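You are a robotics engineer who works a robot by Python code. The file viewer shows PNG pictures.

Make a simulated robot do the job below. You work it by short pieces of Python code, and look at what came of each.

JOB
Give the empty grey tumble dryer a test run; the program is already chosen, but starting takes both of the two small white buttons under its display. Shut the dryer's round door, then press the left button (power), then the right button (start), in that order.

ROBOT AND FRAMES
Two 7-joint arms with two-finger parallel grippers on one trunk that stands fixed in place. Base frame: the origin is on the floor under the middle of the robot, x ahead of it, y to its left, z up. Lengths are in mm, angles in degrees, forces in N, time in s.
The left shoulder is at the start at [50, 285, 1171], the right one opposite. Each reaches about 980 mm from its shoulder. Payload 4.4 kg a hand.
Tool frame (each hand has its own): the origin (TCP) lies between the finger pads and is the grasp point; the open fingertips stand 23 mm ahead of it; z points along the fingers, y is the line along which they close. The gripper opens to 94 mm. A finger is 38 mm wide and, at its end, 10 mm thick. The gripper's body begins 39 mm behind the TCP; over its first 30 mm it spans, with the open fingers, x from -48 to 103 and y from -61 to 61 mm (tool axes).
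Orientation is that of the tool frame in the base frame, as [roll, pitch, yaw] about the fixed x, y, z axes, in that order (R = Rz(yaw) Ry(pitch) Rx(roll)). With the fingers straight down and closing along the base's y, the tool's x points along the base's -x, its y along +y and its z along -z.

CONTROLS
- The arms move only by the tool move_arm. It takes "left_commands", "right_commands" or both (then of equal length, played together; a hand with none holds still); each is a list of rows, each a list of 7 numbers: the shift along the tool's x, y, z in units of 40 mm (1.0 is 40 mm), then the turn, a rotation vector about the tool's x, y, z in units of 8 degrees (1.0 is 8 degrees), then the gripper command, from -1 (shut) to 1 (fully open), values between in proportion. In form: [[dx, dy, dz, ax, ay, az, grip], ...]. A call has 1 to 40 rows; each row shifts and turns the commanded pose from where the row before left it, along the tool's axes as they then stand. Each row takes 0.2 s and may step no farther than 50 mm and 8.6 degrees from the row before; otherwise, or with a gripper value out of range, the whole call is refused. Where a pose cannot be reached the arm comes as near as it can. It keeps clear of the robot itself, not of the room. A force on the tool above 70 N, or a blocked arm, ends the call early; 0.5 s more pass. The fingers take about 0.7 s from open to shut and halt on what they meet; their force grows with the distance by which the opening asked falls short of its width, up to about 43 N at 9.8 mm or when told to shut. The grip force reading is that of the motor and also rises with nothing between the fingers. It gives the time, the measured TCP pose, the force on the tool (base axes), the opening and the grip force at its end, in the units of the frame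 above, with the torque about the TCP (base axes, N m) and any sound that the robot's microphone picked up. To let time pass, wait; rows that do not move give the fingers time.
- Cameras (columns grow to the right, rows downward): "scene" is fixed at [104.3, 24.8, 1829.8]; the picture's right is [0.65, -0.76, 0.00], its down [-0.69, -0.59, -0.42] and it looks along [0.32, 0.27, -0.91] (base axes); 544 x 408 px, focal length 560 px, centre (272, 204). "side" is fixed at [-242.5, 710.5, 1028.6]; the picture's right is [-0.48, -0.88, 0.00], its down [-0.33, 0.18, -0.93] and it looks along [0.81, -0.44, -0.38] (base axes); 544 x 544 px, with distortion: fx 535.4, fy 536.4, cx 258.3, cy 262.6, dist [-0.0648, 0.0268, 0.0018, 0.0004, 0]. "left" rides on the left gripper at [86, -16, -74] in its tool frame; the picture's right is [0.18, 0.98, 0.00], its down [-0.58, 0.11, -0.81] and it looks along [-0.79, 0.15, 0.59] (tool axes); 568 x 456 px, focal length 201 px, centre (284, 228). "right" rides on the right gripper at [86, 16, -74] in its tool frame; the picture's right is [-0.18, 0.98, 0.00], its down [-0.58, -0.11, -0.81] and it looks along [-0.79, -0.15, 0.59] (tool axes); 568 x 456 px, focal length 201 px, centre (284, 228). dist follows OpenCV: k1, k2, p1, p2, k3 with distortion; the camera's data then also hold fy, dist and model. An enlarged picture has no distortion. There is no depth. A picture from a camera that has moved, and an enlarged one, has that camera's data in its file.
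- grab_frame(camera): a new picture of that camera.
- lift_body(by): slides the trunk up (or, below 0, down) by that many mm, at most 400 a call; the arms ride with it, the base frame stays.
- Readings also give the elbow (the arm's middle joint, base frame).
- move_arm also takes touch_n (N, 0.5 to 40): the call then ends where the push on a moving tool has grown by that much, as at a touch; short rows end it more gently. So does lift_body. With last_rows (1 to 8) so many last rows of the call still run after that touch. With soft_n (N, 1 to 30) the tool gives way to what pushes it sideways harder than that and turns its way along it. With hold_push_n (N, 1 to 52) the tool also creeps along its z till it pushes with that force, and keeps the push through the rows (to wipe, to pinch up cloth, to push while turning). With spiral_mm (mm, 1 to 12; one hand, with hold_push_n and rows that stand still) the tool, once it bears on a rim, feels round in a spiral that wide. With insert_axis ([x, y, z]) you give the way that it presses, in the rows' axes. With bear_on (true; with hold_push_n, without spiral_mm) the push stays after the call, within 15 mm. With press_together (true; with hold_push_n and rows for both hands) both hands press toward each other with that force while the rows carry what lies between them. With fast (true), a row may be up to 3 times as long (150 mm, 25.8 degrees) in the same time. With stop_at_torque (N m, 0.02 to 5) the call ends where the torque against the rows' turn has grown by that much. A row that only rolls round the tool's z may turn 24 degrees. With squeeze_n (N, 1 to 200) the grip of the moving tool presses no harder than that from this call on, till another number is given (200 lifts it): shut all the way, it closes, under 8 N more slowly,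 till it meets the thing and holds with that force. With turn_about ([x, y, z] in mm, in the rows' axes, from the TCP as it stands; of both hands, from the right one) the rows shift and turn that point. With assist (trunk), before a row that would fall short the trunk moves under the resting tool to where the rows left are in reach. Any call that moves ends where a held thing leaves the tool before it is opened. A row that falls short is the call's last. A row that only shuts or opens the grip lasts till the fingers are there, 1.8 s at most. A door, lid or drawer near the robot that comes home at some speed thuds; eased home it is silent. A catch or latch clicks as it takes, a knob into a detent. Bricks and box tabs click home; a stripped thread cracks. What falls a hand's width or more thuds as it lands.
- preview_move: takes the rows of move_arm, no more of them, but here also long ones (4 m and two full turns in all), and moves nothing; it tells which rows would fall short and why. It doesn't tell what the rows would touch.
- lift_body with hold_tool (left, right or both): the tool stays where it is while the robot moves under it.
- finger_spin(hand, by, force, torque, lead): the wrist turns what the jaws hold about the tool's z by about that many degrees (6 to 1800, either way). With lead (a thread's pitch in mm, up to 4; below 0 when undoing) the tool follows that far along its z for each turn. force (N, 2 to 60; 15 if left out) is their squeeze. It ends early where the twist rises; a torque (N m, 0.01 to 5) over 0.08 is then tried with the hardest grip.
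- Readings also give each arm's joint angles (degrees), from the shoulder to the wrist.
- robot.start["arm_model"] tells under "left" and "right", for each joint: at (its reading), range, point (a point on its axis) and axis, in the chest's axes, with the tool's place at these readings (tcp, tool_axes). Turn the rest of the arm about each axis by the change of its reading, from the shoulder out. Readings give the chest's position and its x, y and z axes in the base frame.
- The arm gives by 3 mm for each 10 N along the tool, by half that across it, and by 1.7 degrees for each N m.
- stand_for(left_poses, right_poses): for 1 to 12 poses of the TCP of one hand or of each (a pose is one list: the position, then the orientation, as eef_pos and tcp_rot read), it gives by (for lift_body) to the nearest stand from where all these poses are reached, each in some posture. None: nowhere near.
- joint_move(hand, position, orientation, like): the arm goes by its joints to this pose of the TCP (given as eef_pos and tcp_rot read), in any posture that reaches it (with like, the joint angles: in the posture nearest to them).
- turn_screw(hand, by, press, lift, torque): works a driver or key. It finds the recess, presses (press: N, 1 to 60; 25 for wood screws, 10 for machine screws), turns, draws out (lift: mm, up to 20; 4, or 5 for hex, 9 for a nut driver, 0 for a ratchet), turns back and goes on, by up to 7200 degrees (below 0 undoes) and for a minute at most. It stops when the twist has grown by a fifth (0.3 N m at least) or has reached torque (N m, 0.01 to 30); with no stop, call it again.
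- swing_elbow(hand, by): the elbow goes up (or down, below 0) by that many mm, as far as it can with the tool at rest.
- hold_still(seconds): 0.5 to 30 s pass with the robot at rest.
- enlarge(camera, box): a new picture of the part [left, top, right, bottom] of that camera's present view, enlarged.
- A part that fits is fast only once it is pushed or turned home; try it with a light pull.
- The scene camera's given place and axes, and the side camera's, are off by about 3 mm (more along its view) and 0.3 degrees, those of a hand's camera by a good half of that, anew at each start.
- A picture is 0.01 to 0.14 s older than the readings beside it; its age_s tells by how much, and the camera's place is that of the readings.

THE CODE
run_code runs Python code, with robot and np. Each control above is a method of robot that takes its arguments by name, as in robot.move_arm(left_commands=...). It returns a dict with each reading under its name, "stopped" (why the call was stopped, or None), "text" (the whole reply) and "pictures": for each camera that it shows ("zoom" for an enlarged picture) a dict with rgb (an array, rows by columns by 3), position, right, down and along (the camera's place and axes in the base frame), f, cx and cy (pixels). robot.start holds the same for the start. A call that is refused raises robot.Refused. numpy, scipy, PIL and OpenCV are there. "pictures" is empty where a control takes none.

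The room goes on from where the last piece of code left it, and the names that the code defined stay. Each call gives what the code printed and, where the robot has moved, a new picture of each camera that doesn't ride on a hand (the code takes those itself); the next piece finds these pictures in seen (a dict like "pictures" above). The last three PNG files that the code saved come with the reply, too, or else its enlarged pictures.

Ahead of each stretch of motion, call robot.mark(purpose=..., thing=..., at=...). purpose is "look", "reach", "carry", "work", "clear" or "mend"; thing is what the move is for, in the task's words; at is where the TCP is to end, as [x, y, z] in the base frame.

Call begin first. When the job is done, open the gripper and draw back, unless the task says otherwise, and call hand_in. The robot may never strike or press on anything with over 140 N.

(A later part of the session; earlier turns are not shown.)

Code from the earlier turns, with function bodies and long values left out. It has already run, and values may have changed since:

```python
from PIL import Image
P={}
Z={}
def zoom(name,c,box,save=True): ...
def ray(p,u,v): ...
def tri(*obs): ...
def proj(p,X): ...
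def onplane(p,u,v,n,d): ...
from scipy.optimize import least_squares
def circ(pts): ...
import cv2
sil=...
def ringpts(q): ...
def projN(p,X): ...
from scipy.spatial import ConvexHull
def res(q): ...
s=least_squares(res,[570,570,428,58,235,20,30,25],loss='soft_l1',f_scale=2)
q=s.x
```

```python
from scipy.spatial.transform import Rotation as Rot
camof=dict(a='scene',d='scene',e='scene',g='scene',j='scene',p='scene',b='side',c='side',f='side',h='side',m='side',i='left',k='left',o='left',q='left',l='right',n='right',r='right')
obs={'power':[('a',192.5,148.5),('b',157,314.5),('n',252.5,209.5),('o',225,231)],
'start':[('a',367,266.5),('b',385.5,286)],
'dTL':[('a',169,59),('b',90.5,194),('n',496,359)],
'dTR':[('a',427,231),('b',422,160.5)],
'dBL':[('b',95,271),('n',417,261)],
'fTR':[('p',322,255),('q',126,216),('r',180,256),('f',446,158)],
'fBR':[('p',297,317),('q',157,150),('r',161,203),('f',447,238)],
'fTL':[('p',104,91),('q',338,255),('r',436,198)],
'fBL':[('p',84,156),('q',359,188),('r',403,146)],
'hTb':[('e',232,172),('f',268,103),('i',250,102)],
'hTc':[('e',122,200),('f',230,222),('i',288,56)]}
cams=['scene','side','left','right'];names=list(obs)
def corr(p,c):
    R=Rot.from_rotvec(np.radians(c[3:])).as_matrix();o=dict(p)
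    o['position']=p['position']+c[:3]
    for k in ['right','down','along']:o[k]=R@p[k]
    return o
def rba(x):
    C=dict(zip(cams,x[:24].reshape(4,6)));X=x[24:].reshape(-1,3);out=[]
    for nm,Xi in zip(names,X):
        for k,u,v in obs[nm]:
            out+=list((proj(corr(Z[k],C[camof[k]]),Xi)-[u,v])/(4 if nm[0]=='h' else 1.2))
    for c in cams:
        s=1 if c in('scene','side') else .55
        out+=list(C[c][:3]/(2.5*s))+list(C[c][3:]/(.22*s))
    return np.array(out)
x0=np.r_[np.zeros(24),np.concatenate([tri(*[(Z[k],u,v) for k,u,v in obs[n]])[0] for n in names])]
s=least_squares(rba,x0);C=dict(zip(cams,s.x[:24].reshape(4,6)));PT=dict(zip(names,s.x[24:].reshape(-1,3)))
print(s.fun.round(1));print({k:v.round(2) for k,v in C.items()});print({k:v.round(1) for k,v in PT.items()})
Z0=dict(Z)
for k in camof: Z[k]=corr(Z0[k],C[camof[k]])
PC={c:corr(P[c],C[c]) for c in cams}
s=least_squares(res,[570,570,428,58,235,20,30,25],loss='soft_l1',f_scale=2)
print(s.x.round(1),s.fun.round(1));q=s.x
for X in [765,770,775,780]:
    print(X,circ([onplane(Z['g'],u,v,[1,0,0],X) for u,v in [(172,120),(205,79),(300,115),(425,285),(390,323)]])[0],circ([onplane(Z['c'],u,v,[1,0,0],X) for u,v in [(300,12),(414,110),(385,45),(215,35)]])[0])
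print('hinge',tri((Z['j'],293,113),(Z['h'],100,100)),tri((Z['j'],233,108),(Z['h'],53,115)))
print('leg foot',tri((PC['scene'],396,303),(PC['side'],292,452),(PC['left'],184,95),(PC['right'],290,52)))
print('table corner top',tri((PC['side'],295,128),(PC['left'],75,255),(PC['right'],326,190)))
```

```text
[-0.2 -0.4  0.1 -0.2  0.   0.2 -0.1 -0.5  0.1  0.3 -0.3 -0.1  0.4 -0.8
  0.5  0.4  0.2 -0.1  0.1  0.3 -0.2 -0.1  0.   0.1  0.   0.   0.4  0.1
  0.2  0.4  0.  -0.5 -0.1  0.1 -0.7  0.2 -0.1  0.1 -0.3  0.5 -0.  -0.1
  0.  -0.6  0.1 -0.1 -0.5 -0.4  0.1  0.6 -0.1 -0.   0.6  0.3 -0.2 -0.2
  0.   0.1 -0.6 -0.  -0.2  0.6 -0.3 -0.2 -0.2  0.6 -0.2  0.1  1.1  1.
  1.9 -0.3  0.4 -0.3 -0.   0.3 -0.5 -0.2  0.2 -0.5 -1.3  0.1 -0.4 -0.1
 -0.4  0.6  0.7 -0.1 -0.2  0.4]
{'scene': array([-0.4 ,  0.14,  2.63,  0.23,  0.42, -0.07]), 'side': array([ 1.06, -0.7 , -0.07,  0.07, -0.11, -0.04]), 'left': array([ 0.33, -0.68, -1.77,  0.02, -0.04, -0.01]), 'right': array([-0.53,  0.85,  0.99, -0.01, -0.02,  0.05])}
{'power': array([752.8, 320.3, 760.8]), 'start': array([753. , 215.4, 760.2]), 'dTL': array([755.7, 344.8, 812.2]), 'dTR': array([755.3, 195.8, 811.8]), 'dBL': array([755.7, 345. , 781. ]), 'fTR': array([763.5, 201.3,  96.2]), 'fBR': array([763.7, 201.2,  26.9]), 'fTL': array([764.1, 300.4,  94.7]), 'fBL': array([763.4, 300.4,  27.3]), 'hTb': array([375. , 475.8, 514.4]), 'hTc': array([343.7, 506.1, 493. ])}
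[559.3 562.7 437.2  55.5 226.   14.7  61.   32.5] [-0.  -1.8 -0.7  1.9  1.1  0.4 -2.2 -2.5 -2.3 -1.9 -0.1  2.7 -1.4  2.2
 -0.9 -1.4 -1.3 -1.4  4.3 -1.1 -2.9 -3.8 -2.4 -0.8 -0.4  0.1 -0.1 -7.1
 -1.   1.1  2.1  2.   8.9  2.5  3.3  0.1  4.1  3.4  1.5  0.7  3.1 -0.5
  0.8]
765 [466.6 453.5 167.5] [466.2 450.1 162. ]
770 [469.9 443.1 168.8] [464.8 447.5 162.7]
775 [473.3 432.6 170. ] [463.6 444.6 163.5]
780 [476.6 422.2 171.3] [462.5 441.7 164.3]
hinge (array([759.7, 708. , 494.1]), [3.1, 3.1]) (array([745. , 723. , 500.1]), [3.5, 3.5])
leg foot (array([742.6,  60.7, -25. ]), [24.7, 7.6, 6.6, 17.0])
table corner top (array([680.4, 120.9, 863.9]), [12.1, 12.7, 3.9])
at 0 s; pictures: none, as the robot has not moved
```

```python
from scipy.spatial.transform import Slerp
H=np.array([750.,710.]);K=np.array([-17.,0,23.])
def ori(psi,p):
    psi,p=np.radians([psi,p]);z=np.array([np.cos(p)*np.cos(psi),np.cos(p)*np.sin(psi),-np.sin(p)]);y=np.array([-np.sin(psi),np.cos(psi),0])
    return np.c_[np.cross(y,z),y,z]
def doorpt(th,d,n,z):
    t=np.radians(th);return np.r_[H+d*np.array([-np.sin(t),-np.cos(t)])+n*np.array([-np.cos(t),np.sin(t)]),z]
def tippose(pt,R): return np.array(pt)-R@K,R
def cur(r,h='left'): return np.array(r[h+'_eef_pos'],float),Rot.from_euler('xyz',r[h+'_tcp_rot'],degrees=True).as_matrix()
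def rows(start,poses,g=-1):
    p0,R0=start;out=[]
    for i,(p,R) in enumerate(poses):
        out.append([*map(float,R0.T@(p-p0)/40),*map(float,np.degrees(Rot.from_matrix(R0.T@R).as_rotvec())/8),float(g[i] if np.ndim(g) else g)]);p0,R0=p,R
    return out
def ease(n): 
    t=np.arange(1,n+1)/n;return 0.5-0.5*np.cos(np.pi*t)
def bez(ctrl,t):
    c=[np.array(x,float) for x in ctrl]
    while len(c)>1:c=[a*(1-t)+b*t for a,b in zip(c,c[1:])]
    return c[0]
def curve(start,mids,end,n):
    sl=Slerp([0,1],Rot.from_matrix([start[1],end[1]]))
    return [(bez([start[0],*mids,end[0]],t),sl(min(t,1)).as_matrix()) for t in ease(n)]
def mx(rw):
    a=np.array(rw);return len(rw),(np.linalg.norm(a[:,:3],axis=1).max()*40).round(1),(np.linalg.norm(a[:,3:6],axis=1).max()*8).round(1)
D,ZZ,NN,PIT=378,572,37,28
def doorpose(th,n=NN): return tippose(doorpt(th,D,n,ZZ),ori(-0.85*th,PIT))
st=cur(robot.start)
pre=doorpose(55.5,NN+40)
app=curve(st,[doorpt(55.5,D+10,150,760)],pre,18)
rw=rows(st,app);print(mx(rw),pre[0])
arc=[doorpose(t) for t in np.linspace(55.5,0,14)]
r=robot.preview_move(left_commands=rows(st,app+arc));print(r['text'])
b1=tippose([753,320,761],ori(0,12));b2=tippose([753,215,761],ori(0,12))
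r=robot.preview_move(left_commands=rows(st,app+arc[::2]+[arc[-1],(b1[0]-[70,0,0],b1[1]),b1,(b1[0]-[30,0,0],b1[1]),(b2[0]-[30,0,0],b1[1]),b2]));print(r['text'])
# draw the planned contact point
for k in ['c','d','i']:
    im=Z[k]['rgb'].copy()
    u=proj(Z[k],doorpt(55.5,D,NN,ZZ));cv2.circle(im,tuple(u.astype(int).tolist()),5,(255,0,255),2);Image.fromarray(im).save('o'+k+'.png')
```

```text
(18, np.float64(36.2), np.float64(6.6)) [375.63737884 580.10411604 567.78773687]
left hand would fall short: row 32 (row 32: the arm would meet the robot's body; short by 28.0 mm and 4.0 degrees; another posture of the arm reaches the last pose; with assist the robot looks for a place from which the rows are in reach)
left hand would fall short: row 26 (row 26: the arm would meet the robot's body; short by 28.0 mm and 4.0 degrees; another posture of the arm reaches the last pose; with assist the robot looks for a place from which the rows are in reach)
at 0 s; pictures: scene, side, oc.png, od.png, oi.png
```

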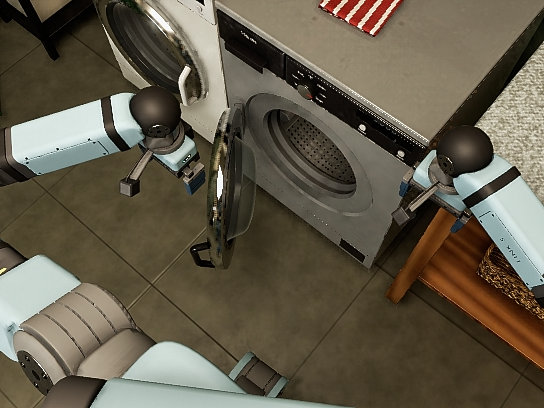

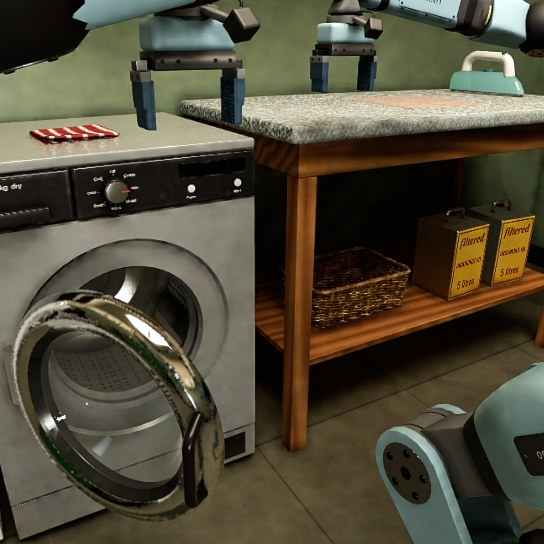

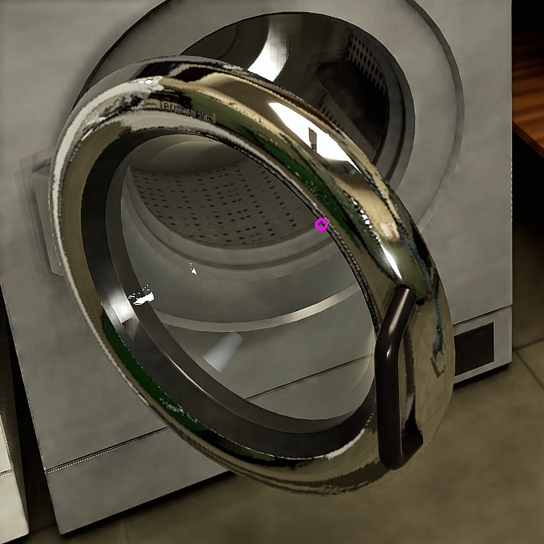

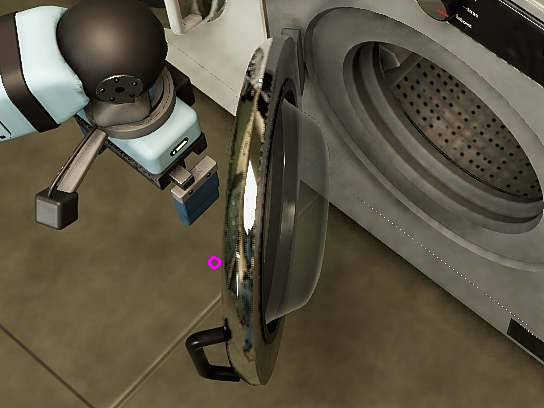

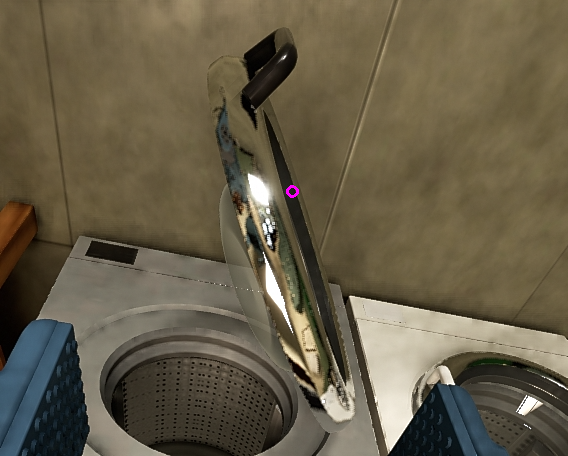

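```python
t=np.radians(55.5);nv=np.array([-np.cos(t),np.sin(t),0]);dv=np.array([-np.sin(t),-np.cos(t),0]);H3=np.r_[H,0]
for n in [15,22,30]:
    pts=[onplane(Z['c'],u,v,nv,H3@nv+n) for u,v in [(80,200),(150,128),(250,157),(340,250),(377,350),(340,456),(250,440),(105,305)]]
    print(n,circ([[0,(p-H3)@dv,p[2]] for p in pts]))
NN=26
for PIT in [20,28,40]:
  for y0,y1 in [(-47,0),(-50,-12),(-50,-25)]:
    dp=lambda th,n=NN:tippose(doorpt(th,D,n,ZZ),ori(y1+(y0-y1)*th/55.5,PIT))
    app=curve(st,[doorpt(55.5,D+10,150,760)],dp(55.5,NN+40),12)
    arc=[dp(t) for t in np.linspace(55.5,-2,20)]
    r=robot.preview_move(left_commands=rows(st,app+arc));print(PIT,y0,y1,r['text'][:230])
print(r.keys())
```

```text
15 (array([233.6, 434.9, 173.8]), array([ 3.4, -1.7, -1.1, -0.6, -0.7,  8.1, -8.1,  0.6]))
22 (array([241. , 442.5, 171.5]), array([ 3.4, -1.7, -1.1, -0.6, -0.6,  8. , -8.1,  0.7]))
30 (array([249.6, 451.2, 169. ]), array([ 3.3, -1.6, -1.1, -0.6, -0.6,  7.9, -8. ,  0.7]))
20 -47 0 every row is in reach
20 -50 -12 every row is in reach
20 -50 -25 every row is in reach
28 -47 0 left hand would fall short: row 31 (row 31: the arm would meet the robot's body; short by 21.0 mm and 3.0 degrees; another posture of the arm reaches the last pose; with assist the robot looks for a place from which the rows are i
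28 -50 -12 every row is in reach
28 -50 -25 every row is in reach
40 -47 0 every row is in reach
40 -50 -12 every row is in reach
40 -50 -25 every row is in reach
dict_keys(['stopped', 'text', 'every row is in reach', 'pictures'])
at 0 s; pictures: scene, side
```

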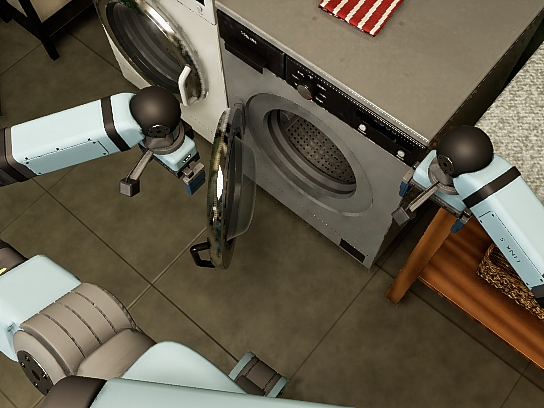

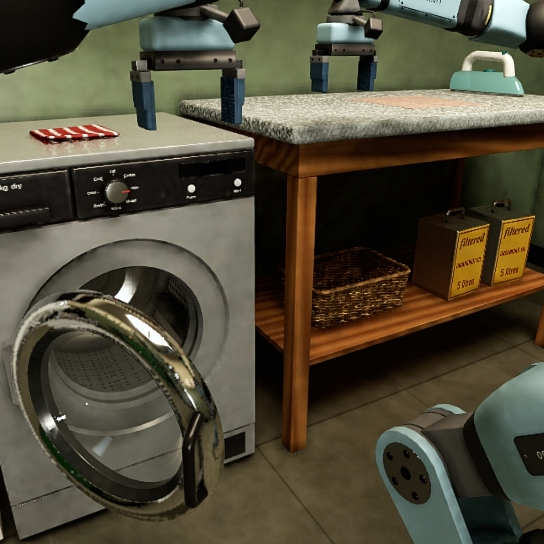

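```python
D,ZZ,NN=381,579,26
for PIT,y0,y1,by,bp in [(20,-50,-12,0,12),(20,-50,-12,-6,12),(15,-50,-10,0,10),(20,-50,-20,-10,12),(40,-50,-12,0,15)]:
    dp=lambda th,n=NN:tippose(doorpt(th,D,n,ZZ),ori(y1+(y0-y1)*th/55.5,PIT))
    app=curve(st,[doorpt(55.5,D+10,150,760)],dp(55.5,NN+40),10)
    arc=[dp(t) for t in np.linspace(55.5,-2,12)]
    b1=tippose([757,320,761],ori(by,bp));b2=tippose([757,215,761],ori(by,bp));o=np.array([40,0,0])
    up=curve(arc[-1],[arc[-1][0]-[70,0,0],b1[0]-[90,0,0]],(b1[0]-o,b1[1]),7)
    sq=app+arc+up+[b1,(b1[0]-o,b1[1]),((b1[0]+b2[0])/2-o,b1[1]),(b2[0]-o,b1[1]),b2,(b2[0]-3*o,b1[1])]
    r=robot.preview_move(left_commands=rows(st,sq));print(PIT,y0,y1,by,bp,r['text'][:230])
```

```text
20 -50 -12 0 12 left hand would fall short: row 26 (row 26: the arm would meet the robot's body; short by 39.0 mm and 1.0 degrees; another posture of the arm reaches the last pose; with assist the robot looks for a place from which the rows are i
20 -50 -12 -6 12 left hand would fall short: row 32 (row 32: the arm would meet the robot's body; short by 35.0 mm and 0.0 degrees; another posture of the arm reaches the last pose; with assist the robot looks for a place from which the rows are i
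15 -50 -10 0 10 every row is in reach
20 -50 -20 -10 12 left hand would fall short: row 33 (row 33: the arm would meet the robot's body; short by 42.0 mm and 0.0 degrees; another posture of the arm reaches the last pose; with assist the robot looks for a place from which the rows are i
40 -50 -12 0 15 left hand would fall short: row 32 (row 32: the arm would meet the robot's body; short by 27.0 mm and 0.0 degrees; another posture of the arm reaches the last pose; with assist the robot looks for a place from which the rows are i
at 0 s; pictures: scene, side
```

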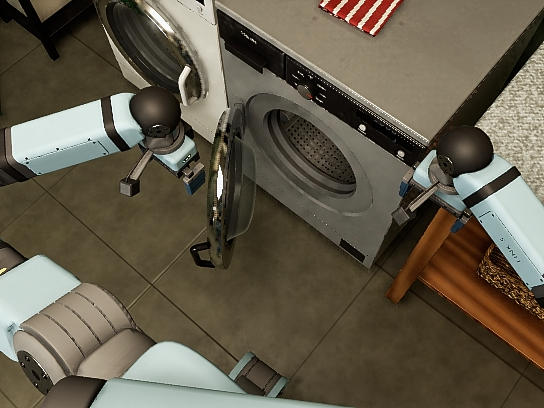

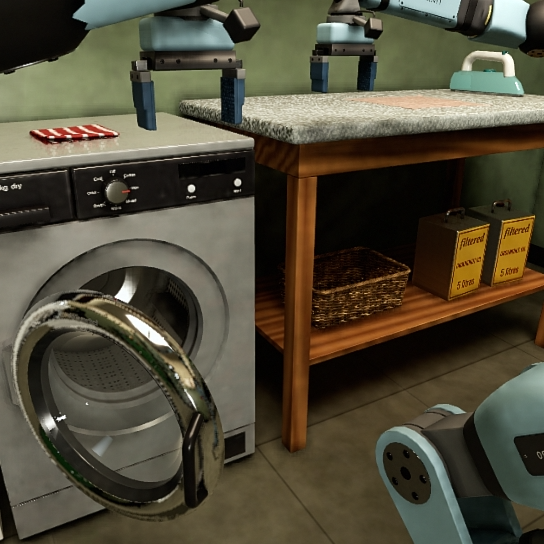

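```python
AM=robot.start['arm_model'];CH=np.array(robot.start['chest position'])
def fk(qd,h='left'):
    m=AM[h];R=np.eye(3);t=np.zeros(3);pts=[];axs=[]
    for a,p0,q0,qq in zip(m['axis'],m['point'],m['at'],qd):
        a=np.array(a);a=a/np.linalg.norm(a);p0=np.array(p0)
        pts.append(R@p0+t+CH);axs.append(R@a)
        Ri=Rot.from_rotvec(a*np.radians(qq-q0)).as_matrix()
        t=t+R@(p0-Ri@p0);R=R@Ri
    return R@np.array(m['tcp'])+t+CH,R@np.array(m['tool_axes']).T,np.array(pts),np.array(axs)
def ik(qd,p,R,h='left'):
    qd=np.array(qd,float);rg=np.array(AM[h]['range'])
    for _ in range(60):
        p0,R0,pts,axs=fk(qd,h)
        e=np.r_[(p-p0)/300,Rot.from_matrix(R@R0.T).as_rotvec()]
        if np.linalg.norm(e)<1e-4:break
        J=np.r_[np.cross(axs,p0-pts).T/300,axs.T]
        dq=J.T@np.linalg.solve(J@J.T+1e-3*np.eye(6),e)
        qd=np.clip(qd+np.degrees(dq)*min(1,.1/np.abs(dq).max()),rg[:,0],rg[:,1])
    return qd
def plan(PIT,y0,y1,by,bp):
    dp=lambda th,n=NN:tippose(doorpt(th,D,n,ZZ),ori(y1+(y0-y1)*th/55.5,PIT))
    app=curve(st,[doorpt(55.5,D+10,150,760)],dp(55.5,NN+40),10)
    arc=[dp(t) for t in np.linspace(55.5,-2,12)]
    b1=tippose([757,320,761],ori(by,bp));b2=tippose([757,215,761],ori(by,bp));o=np.array([40,0,0])
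    up=curve(arc[-1],[arc[-1][0]-[70,0,0],b1[0]-[90,0,0]],(b1[0]-o,b1[1]),7)
    return app+arc+up+[b1,(b1[0]-o,b1[1]),((b1[0]+b2[0])/2-o,b1[1]),(b2[0]-o,b1[1]),b2,(b2[0]-3*o,b1[1])]
qd=AM['left']['at']
for i,(p,R) in enumerate(plan(15,-50,-10,0,10)):
    qd=ik(qd,p,R);print(i+1,p.round(),qd.round(),fk(qd)[2][3].round())
```

```text
1 [353. 481. 956.] [-27.  71.  27. 133.  77. -99.  32.] [   8.  685. 1049.]
2 [352. 499. 927.] [-31.  64.  30. 132.  71. -95.  22.] [ -27.  665. 1009.]
3 [351. 524. 882.] [-35.  55.  33. 128.  67. -86.   7.] [-72. 634. 970.]
4 [352. 548. 825.] [-38.  47.  32. 121.  68. -73. -12.] [-108.  598.  939.]
5 [355. 567. 764.] [-36.  41.  30. 111.  77. -62. -36.] [-122.  566.  909.]
6 [361. 577. 703.] [-31.  35.  27.  99.  90. -60. -62.] [-110.  534.  872.]
7 [368. 579. 648.] [-24.  31.  25.  86. 101. -65. -85.] [-80. 505. 836.]
8 [375. 576. 605.] [ -17.   28.   24.   73.  107.  -72. -101.] [-43. 487. 814.]
9 [380. 571. 578.] [ -12.   27.   23.   64.  110.  -77. -111.] [-13. 480. 803.]
10 [382. 569. 569.] [ -11.   26.   22.   61.  110.  -79. -114.] [ -1. 478. 800.]
11 [404. 536. 569.] [ -10.   24.   21.   63.  109.  -76. -112.] [  3. 463. 792.]
12 [422. 506. 569.] [ -10.   21.   20.   68.  107.  -70. -109.] [ -1. 441. 783.]
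13 [442. 477. 569.] [ -10.   18.   19.   71.  105.  -64. -107.] [  0. 420. 775.]
14 [465. 451. 569.] [  -9.   15.   18.   72.  103.  -59. -105.] [  7. 399. 768.]
15 [490. 426. 569.] [  -7.   12.   17.   73.  100.  -53. -103.] [ 17. 380. 762.]
16 [518. 404. 569.] [  -5.   10.   16.   73.   98.  -48. -102.] [ 32. 361. 757.]
17 [547. 385. 569.] [  -2.    7.   15.   72.   96.  -43. -101.] [ 52. 344. 754.]
18 [578. 369. 569.] [   1.    5.   14.   70.   94.  -38. -100.] [ 74. 328. 753.]
19 [610. 355. 569.] [   4.    3.   14.   67.   92.  -33. -100.] [101. 312. 754.]
20 [643. 344. 569.] [   9.    1.   14.   63.   92.  -29. -102.] [131. 298. 758.]
21 [677. 337. 569.] [  13.   -1.   16.   57.   92.  -25. -105.] [165. 284. 766.]
22 [711. 332. 569.] [  19.   -3.   19.   51.   95.  -22. -112.] [203. 271. 779.]
23 [701. 332. 570.] [  17.   -3.   19.   53.   95.  -22. -110.] [190. 269. 774.]
24 [679. 331. 585.] [  12.   -3.   16.   61.   91.  -20. -103.] [157. 268. 764.]
25 [660. 328. 629.] [  7.  -2.  12.  73.  74. -16. -81.] [119. 272. 756.]
26 [657. 324. 688.] [  7.  -9.  18.  84.  53. -22. -66.] [116. 223. 759.]
27 [669. 321. 732.] [  9. -14.  22.  88.  43. -26. -62.] [133. 189. 769.]
28 [684. 320. 747.] [ 12. -15.  23.  88.  40. -25. -60.] [150. 180. 775.]
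29 [691. 320. 748.] [ 13. -15.  23.  87.  40. -25. -60.] [157. 180. 777.]
30 [731. 320. 748.] [ 18. -14.  23.  80.  40. -23. -61.] [193. 192. 786.]
31 [691. 320. 748.] [ 13. -15.  23.  87.  40. -25. -60.] [157. 180. 777.]
32 [691. 268. 748.] [ 12. -21.  22.  87.  36. -22. -61.] [151. 143. 787.]
33 [691. 215. 748.] [ 11. -23.  17.  86.  28. -18. -55.] [142. 125. 792.]
34 [731. 215. 748.] [ 17. -22.  19.  79.  28. -16. -54.] [180. 135. 799.]
35 [611. 215. 748.] [ -1. -23.  12.  98.  28. -19. -51.] [ 62. 124. 781.]
at 0 s; pictures: none, as the robot has not moved
```

```python
PIT,y0,y1=15,-50,-10
dp=lambda th,n=NN:tippose(doorpt(th,D,n,ZZ),ori(y1+(y0-y1)*th/55.5,PIT))
pre=dp(55.5,NN+35)
app=curve(st,[doorpt(55.5,D+10,150,760)],pre,18)
g=np.clip(1-2*np.arange(1,19)/8,-1,1)
rw=rows(st,app,g);print(mx(rw))
rest=plan(15,-50,-10,0,10)[10:]
pv=robot.preview_move(left_commands=rows(st,app+rest[:12:2]+rest[11:]));print(pv['text'])
pv=robot.preview_move(left_commands=rw)
def show(r):
    print({k:r.get(k) for k in ['stopped','time_s','left_eef_pos','left_tcp_rot','left_ft_force','left_opening','left_joint angles','left_elbow','chest position']})
    ex=[l for l in r['text'].split('\n') if not l.startswith(('left_','right_','time_s','chest','trunk'))];print(ex)
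if 'every row is in reach' in pv['text']:
    robot.mark(purpose='reach',thing="the dryer's round door",at=pre[0].round().tolist())
    r=robot.move_arm(left_commands=rw);show(r);print(pre[0])
    L=robot.grab_frame(camera='left')['pictures']['left']
    im=cv2.resize(L['rgb'],None,fx=2,fy=2,interpolation=cv2.INTER_CUBIC)
    cv2.circle(im,tuple((2*proj(L,doorpt(55.5,D,NN,ZZ))).astype(int).tolist()),5,(255,0,255),2)
    Image.fromarray(im).save('l.png')
```

```text
(18, np.float64(35.9), np.float64(7.6))
every row is in reach
{'stopped': None, 'time_s': 4.0, 'left_eef_pos': [384.3, 562.6, 567.0], 'left_tcp_rot': [179.4, 75.0, 129.6], 'left_ft_force': [0.0, -0.8, 0.6], 'left_opening': 0.0, 'left_joint angles': [-10.5, 25.6, 22.8, 61.2, 109.3, -78.9, -113.8], 'left_elbow': [-2.9, 473.3, 799.2], 'chest position': [-0.8, -1.0, 1170.0]}
["left joints allow a turn about the tool's z of: [60.0, -300.0]"]
[384.34856668 564.86012696 568.53209899]
at 4 s; pictures: scene, side, l.png
```

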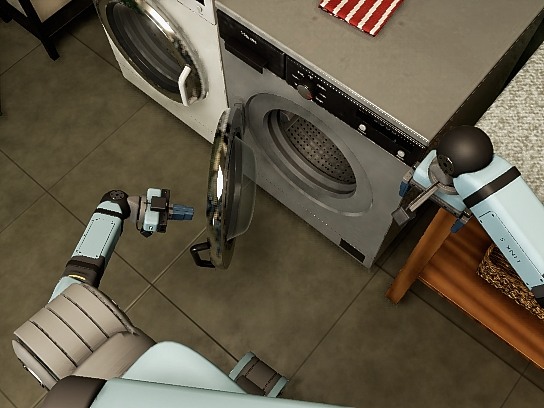

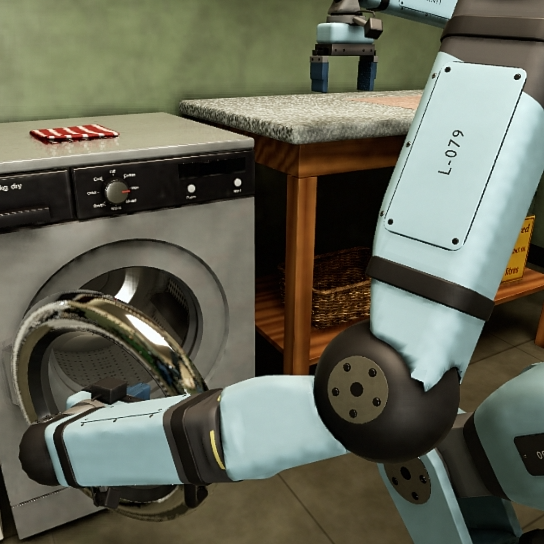

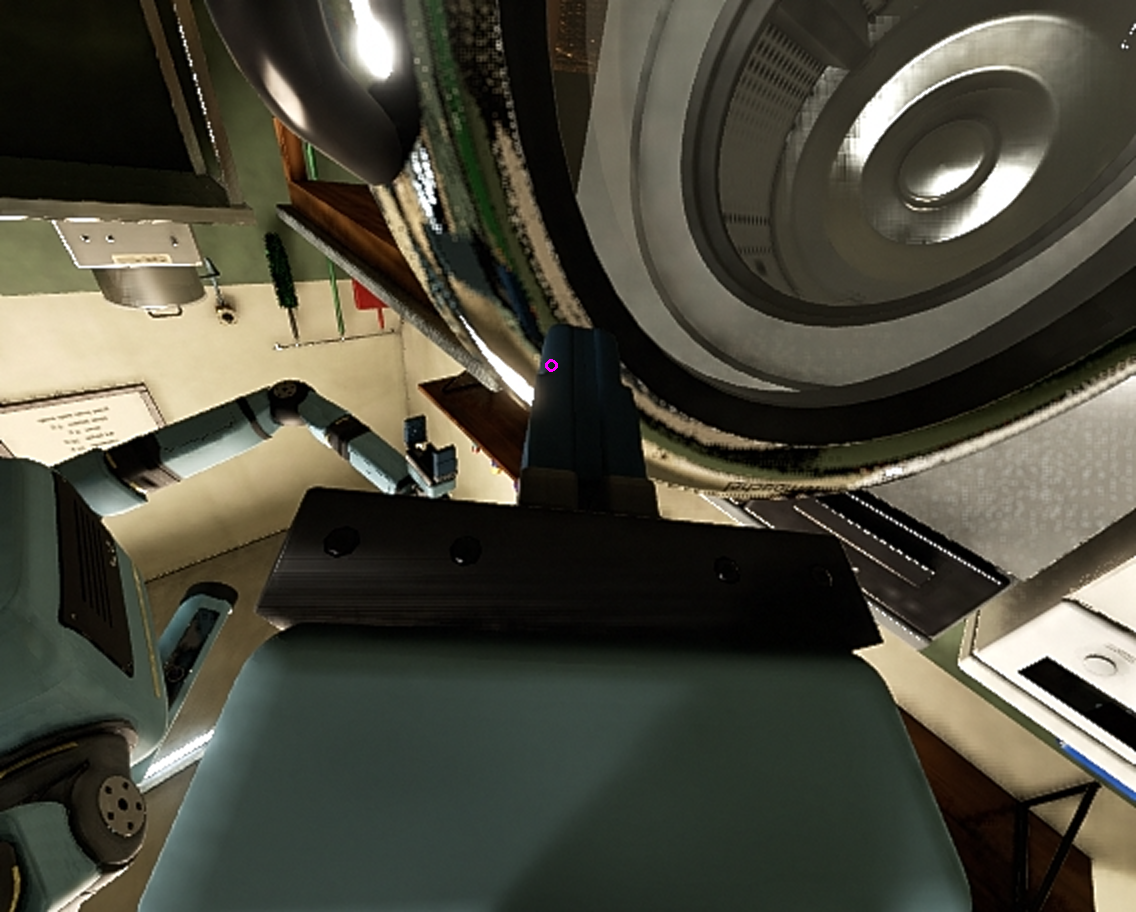

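```python
def along(s):
    if s<35: return dp(55.5,NN+35-s)
    return dp(55.5-np.degrees((s-35)/D))
S=35+np.radians(55.5-4)*D
v=np.r_[6,10,12,13,15,18,21,[23]*9,21,18,15,12,9,6,4];v=v*S/v.sum()
arc=[along(s) for s in np.cumsum(v)]
rw=rows(cur(r),arc);print(mx(rw))
pv=robot.preview_move(left_commands=rows(cur(r),arc+[dp(1),dp(-2)]));print(pv['text'])
if 'every row is in reach' in pv['text']:
    robot.mark(purpose='work',thing="the dryer's round door",at=arc[-1][0].round().tolist())
    r=robot.move_arm(left_commands=rw);show(r);print(arc[-1][0])
    L=robot.grab_frame(camera='left')['pictures']['left']
    Image.fromarray(cv2.resize(L['rgb'],None,fx=2,fy=2,interpolation=cv2.INTER_CUBIC)).save('l.png')
    zoom('s1','scene',[225,80,405,230]);
```

```text
(23, np.float64(22.6), np.float64(2.4))
every row is in reach
{'stopped': None, 'time_s': 9.1, 'left_eef_pos': [668.9, 337.4, 569.0], 'left_tcp_rot': [179.9, 74.8, 167.0], 'left_ft_force': [-0.2, 0.3, -0.3], 'left_opening': 0.0, 'left_joint angles': [11.7, 1.2, 12.1, 59.0, 94.3, -23.9, -103.1], 'left_elbow': [154.0, 300.3, 763.7], 'chest position': [-1.5, 0.4, 1169.7]}
["left joints allow a turn about the tool's z of: [30.0, -310.0]", 'heard: click']
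[671.53988794 337.6760877  568.53209899]
s1 (408, 544, 3) {'position': array([ 104.3,   24.8, 1829.8]), 'right': array([ 0.6482, -0.7614,  0.    ]), 'down': array([-0.6897, -0.5872, -0.4237]), 'along': array([ 0.3226,  0.2746, -0.9058]), 'f': 1524.5, 'cx': 155.0, 'cy': 337.3, 'age_s': 0.027}
at 9 s; pictures: scene, side, l.png, s1.png
```

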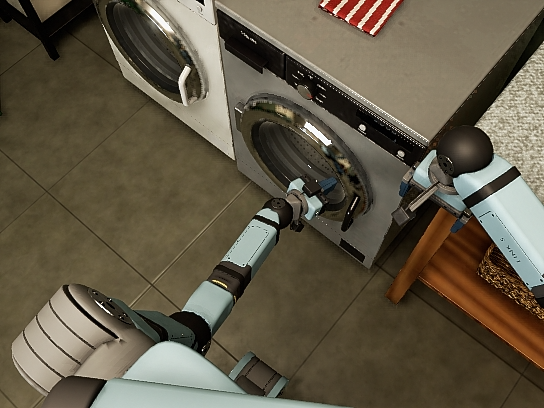

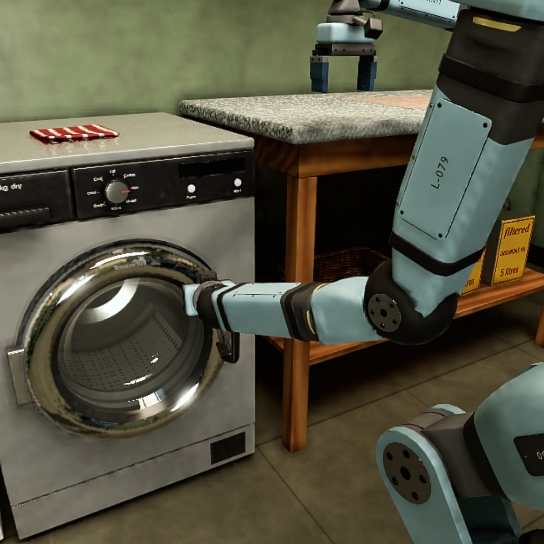

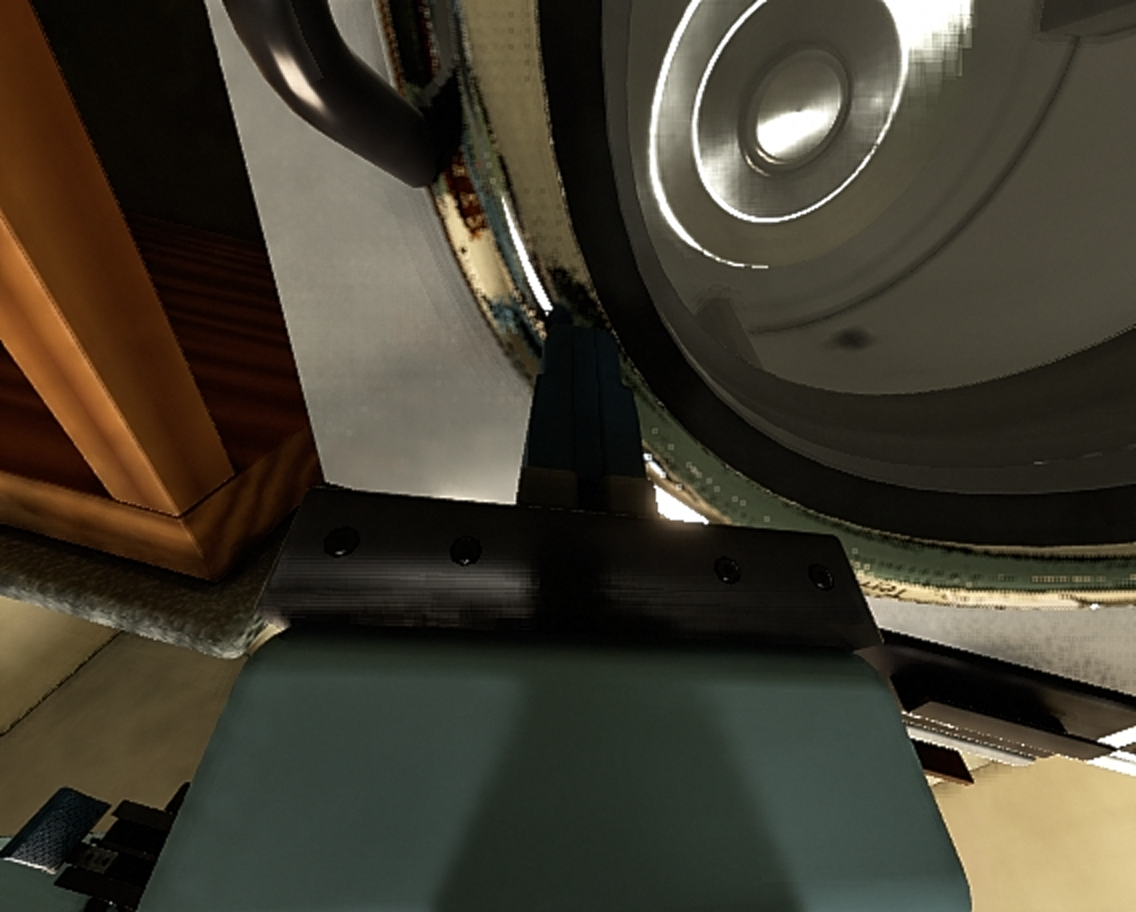

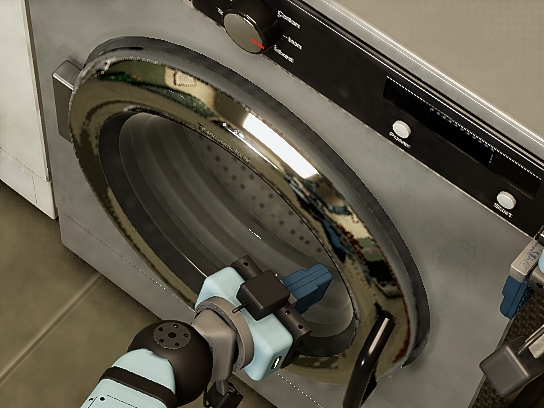

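```python
zoom('s2','scene',[325,180,385,240]);
zoom('s3','side',[190,290,270,370]);
for k,c in [('s1','scene'),('s2','scene'),('s3','side')]: Z[k]=corr(Z[k],C[c])
def rotH(X,dth):
    t=np.radians(55.5);d=(X[:2]-H)@dv[:2];n=(X[:2]-H)@nv[:2];return doorpt(dth,d,n,X[2])
for th in [0,1,2,3]:
    print(th,[ (rotH(PT[n],th).round(),proj(Z['s2'],rotH(PT[n],th)).round(),proj(Z['s3'],rotH(PT[n],th)).round(),(2*proj(L,rotH(PT[n],th))).round()) for n in ['hTb','hTc']])
```

```text
s2 (408, 544, 3) {'position': array([ 104.3,   24.8, 1829.8]), 'right': array([ 0.6482, -0.7614,  0.    ]), 'down': array([-0.6897, -0.5872, -0.4237]), 'along': array([ 0.3226,  0.2746, -0.9058]), 'f': 3811.3, 'cx': -292.4, 'cy': 163.2, 'age_s': 0.027}
s3 (544, 544, 3) {'position': array([-242.5,  710.5, 1028.6]), 'right': array([-0.4797, -0.8774,  0.    ]), 'down': array([-0.3311,  0.181 , -0.9261]), 'along': array([ 0.8126, -0.4442, -0.3773]), 'f': 3629.5, 'cx': 464.5, 'cy': -185.1, 'age_s': 0.043}
0 [(array([731., 268., 514.]), array([308., 106.]), array([223.,  48.]), array([424., 143.])), (array([688., 260., 493.]), array([252., 220.]), array([306., 154.]), array([289.,   2.]))]
1 [(array([723., 269., 514.]), array([295., 119.]), array([232.,  58.]), array([414., 143.])), (array([680., 261., 493.]), array([238., 232.]), array([314., 165.]), array([266.,  -9.]))]
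2 [(array([715., 269., 514.]), array([282., 132.]), array([240.,  67.]), array([403., 142.])), (array([672., 262., 493.]), array([223., 244.]), array([321., 176.]), array([239., -22.]))]
3 [(array([707., 270., 514.]), array([269., 145.]), array([249.,  77.]), array([392., 142.])), (array([664., 264., 493.]), array([207., 257.]), array([328., 187.]), array([209., -37.]))]
at 9 s; pictures: s2.png, s3.png
```

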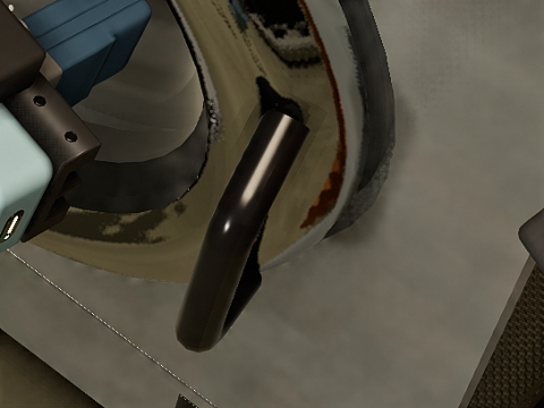

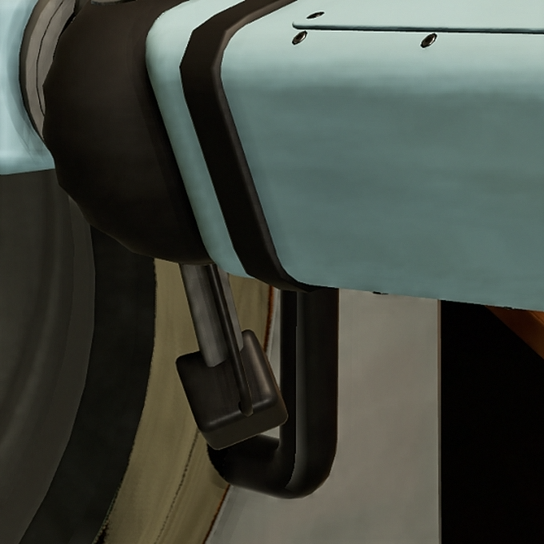

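```python
fin=[dp(t) for t in np.linspace(4,-1.6,9)[1:]]
rw=rows(cur(r),fin);print(mx(rw))
robot.mark(purpose='work',thing="the dryer's round door",at=dp(0)[0].round().tolist())
r=robot.move_arm(left_commands=rw,touch_n=14);show(r);print(dp(0)[0])
zoom('s4','scene',[325,180,385,240]);
```

```text
(8, np.float64(7.3), np.float64(0.6))
{'stopped': "stopped in row 5 (left hand): the force on the tool changed by as much as was asked; the commanded pose now lies on the row's line, as far along as the tool got", 'time_s': 10.6, 'left_eef_pos': [685.4, 337.0, 569.5], 'left_tcp_rot': [-178.9, 75.0, 169.9], 'left_ft_force': [-0.7, 0.1, -0.5], 'left_opening': 0.0, 'left_joint angles': [13.9, 0.7, 12.5, 56.0, 97.7, -22.3, -106.8], 'left_elbow': [170.8, 296.3, 768.6], 'chest position': [0.0, -0.4, 1171.3]}
["left joints allow a turn about the tool's z of: [0.0, -310.0]", "stopped in row 5 (left hand): the force on the tool changed by as much as was asked; the commanded pose now lies on the row's line, as far along as the tool got"]
[697.78814238 333.62185771 568.53209899]
s4 (408, 544, 3) {'position': array([ 104.3,   24.8, 1829.8]), 'right': array([ 0.6482, -0.7614,  0.    ]), 'down': array([-0.6897, -0.5872, -0.4237]), 'along': array([ 0.3226,  0.2746, -0.9058]), 'f': 3811.3, 'cx': -292.4, 'cy': 163.2, 'age_s': 0.024}
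at 11 s; pictures: scene, side, s4.png
```

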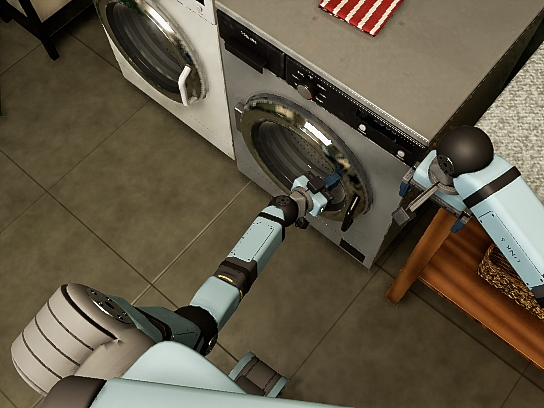

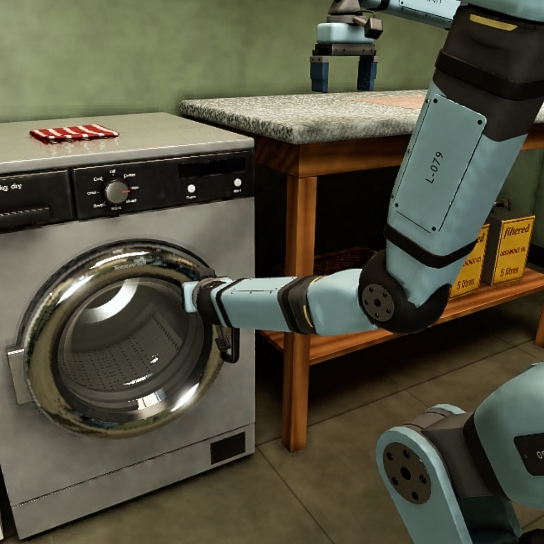

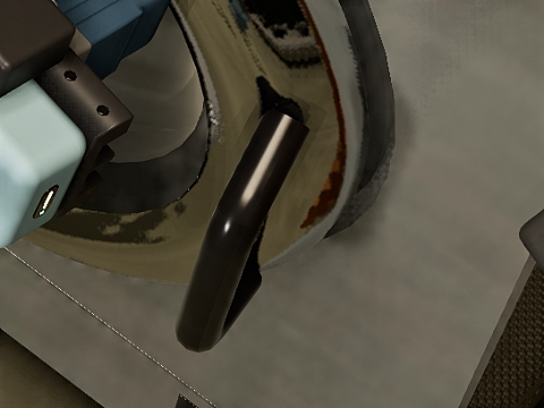

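```python
c0=cur(r)
for by,bp in [(0,10),(-5,10),(0,5),(-5,5),(-10,8)]:
    Rb=ori(by,bp)
    b1=tippose([753,320,762],Rb);b2=tippose([753,215,762],Rb);o=np.array([30,0,0])
    up=curve(c0,[c0[0]-[45,0,-10],b1[0]-[70,0,0]],(b1[0]-o,Rb),11)
    side=curve((b1[0]-o/2,Rb),[b1[0]-o,b2[0]-o],(b2[0]-o/1.5,Rb),7)
    out=curve(b2,[],(b2[0]+[-130,60,40],Rb),7)
    sq=up+[(b1[0]+o/6,Rb),(b1[0]-o/2,Rb)]+side+[(b2[0]+o/6,Rb)]+out
    pv=robot.preview_move(left_commands=rows(c0,sq));print(by,bp,pv['text'][:200])
    qd=r['left_joint angles']
    for i,(p,R) in enumerate(sq):
        qd=ik(qd,p,R)
        if i in(10,20,len(sq)-1):print('   ',i+1,p.round(),qd.round(),fk(qd)[2][3].round())
```

```text
0 10 every row is in reach
    11 [697. 320. 749.] [ 13. -13.  20.  86.  38. -23. -56.] [157. 196. 773.]
    21 [732. 215. 749.] [ 17. -22.  19.  79.  29. -16. -56.] [182. 133. 801.]
    28 [597. 275. 789.] [ -0. -23.  18. 106.  30. -29. -52.] [ 67. 128. 780.]
-5 10 every row is in reach
    11 [697. 322. 749.] [ 11.  -7.  15.  85.  43. -24. -54.] [151. 238. 765.]
    21 [732. 217. 749.] [ 16. -17.  14.  79.  34. -19. -55.] [179. 166. 788.]
    28 [597. 277. 789.] [ -1. -18.  16. 106.  35. -32. -52.] [ 63. 162. 768.]
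0 5 every row is in reach
    11 [699. 320. 747.] [ 11.  -9.  15.  84.  52. -16. -63.] [148. 226. 766.]
    21 [734. 215. 747.] [ 16. -17.  13.  77.  45.  -9. -66.] [176. 163. 788.]
    28 [599. 275. 787.] [ -1. -22.  18. 104.  43. -24. -63.] [ 63. 135. 777.]
-5 5 every row is in reach
    11 [699. 322. 747.] [ 10.  -3.  10.  83.  58. -17. -63.] [143. 268. 761.]
    21 [734. 217. 747.] [ 15. -12.   9.  77.  49. -12. -64.] [174. 196. 778.]
    28 [599. 277. 787.] [ -2. -15.  14. 104.  46. -26. -60.] [ 56. 177. 763.]
-10 8 every row is in reach
    11 [698. 324. 748.] [ 10.   1.   9.  84.  56. -22. -57.] [145. 291. 761.]
    21 [733. 219. 748.] [ 15. -10.   7.  78.  45. -18. -57.] [176. 215. 775.]
    28 [598. 279. 788.] [ -2. -10.  12. 105.  43. -30. -52.] [ 55. 215. 755.]
at 11 s; pictures: scene, side
```

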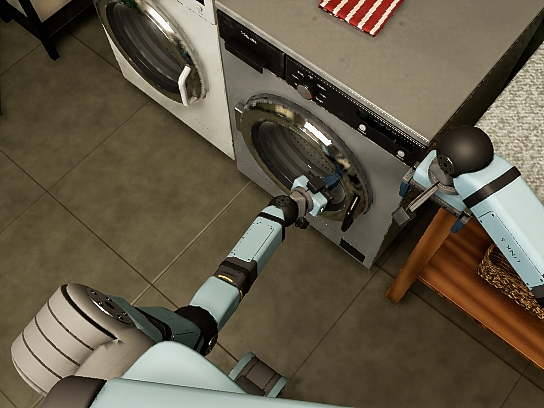

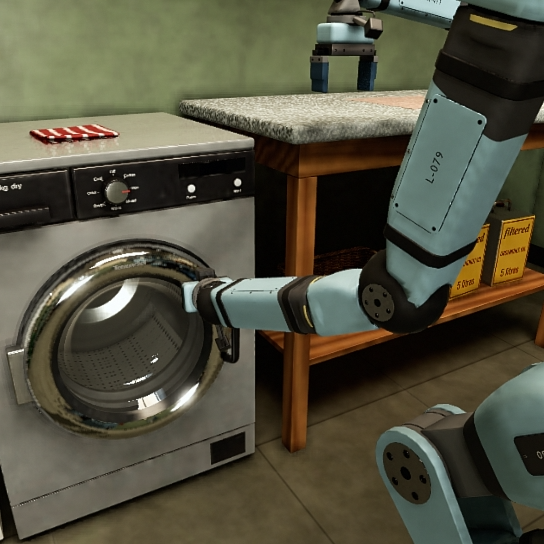

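```python
Rb=ori(-5,8)
b1=tippose([753,320,763],Rb);o=np.array([25,0,0])
up=curve(c0,[c0[0]-[45,0,-10],b1[0]-[65,0,0]],(b1[0]-o,Rb),11)
rw=rows(c0,up);print(mx(rw))
robot.mark(purpose='reach',thing='the left button (power)',at=up[-1][0].round().tolist())
r=robot.move_arm(left_commands=rw);show(r);print(up[-1][0])
L=robot.grab_frame(camera='left')['pictures']['left']
im=cv2.resize(L['rgb'],None,fx=2,fy=2,interpolation=cv2.INTER_CUBIC)
for n in ['power','start','dTL','dTR','dBL']:
    u=2*proj(L,PT[n]);print(n,u.round(1));cv2.circle(im,tuple(u.astype(int).tolist()),3,(255,0,255),1)
Image.fromarray(im).save('l.png')
zoom('t1','scene',[330,95,430,185]);
zoom('t2','side',[130,140,270,250]);
```

```text
(11, np.float64(37.5), np.float64(1.3))
{'stopped': None, 'time_s': 13.6, 'left_eef_pos': [702.0, 323.1, 750.7], 'left_tcp_rot': [178.9, 81.9, 173.7], 'left_ft_force': [-0.4, 0.4, 0.2], 'left_opening': 0.0, 'left_joint angles': [18.5, 32.0, -35.1, 84.2, 133.0, 20.5, -93.9], 'left_elbow': [180.8, 495.2, 833.7], 'chest position': [0.0, -0.3, 1171.2]}
["left joints allow a turn about the tool's z of: [140.0, -310.0]"]
[702.95356502 322.19127912 749.36642415]
power [564.8 366. ]
start [289.7 311.5]
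dTL [595.5 459.6]
dTR [282.8 405.2]
dBL [612.1 411.8]
t1 (408, 544, 3) {'position': array([ 104.3,   24.8, 1829.8]), 'right': array([ 0.6482, -0.7614,  0.    ]), 'down': array([-0.6897, -0.5872, -0.4237]), 'along': array([ 0.3226,  0.2746, -0.9058]), 'f': 2540.9, 'cx': -217.6, 'cy': 494.1, 'age_s': 0.031}
t2 (544, 544, 3) {'position': array([-242.5,  710.5, 1028.6]), 'right': array([-0.4797, -0.8774,  0.    ]), 'down': array([-0.3311,  0.181 , -0.9261]), 'along': array([ 0.8126, -0.4442, -0.3773]), 'f': 2064.7, 'cx': 498.7, 'cy': 534.2, 'age_s': 0.047}
at 14 s; pictures: scene, side, l.png, t1.png, t2.png
```

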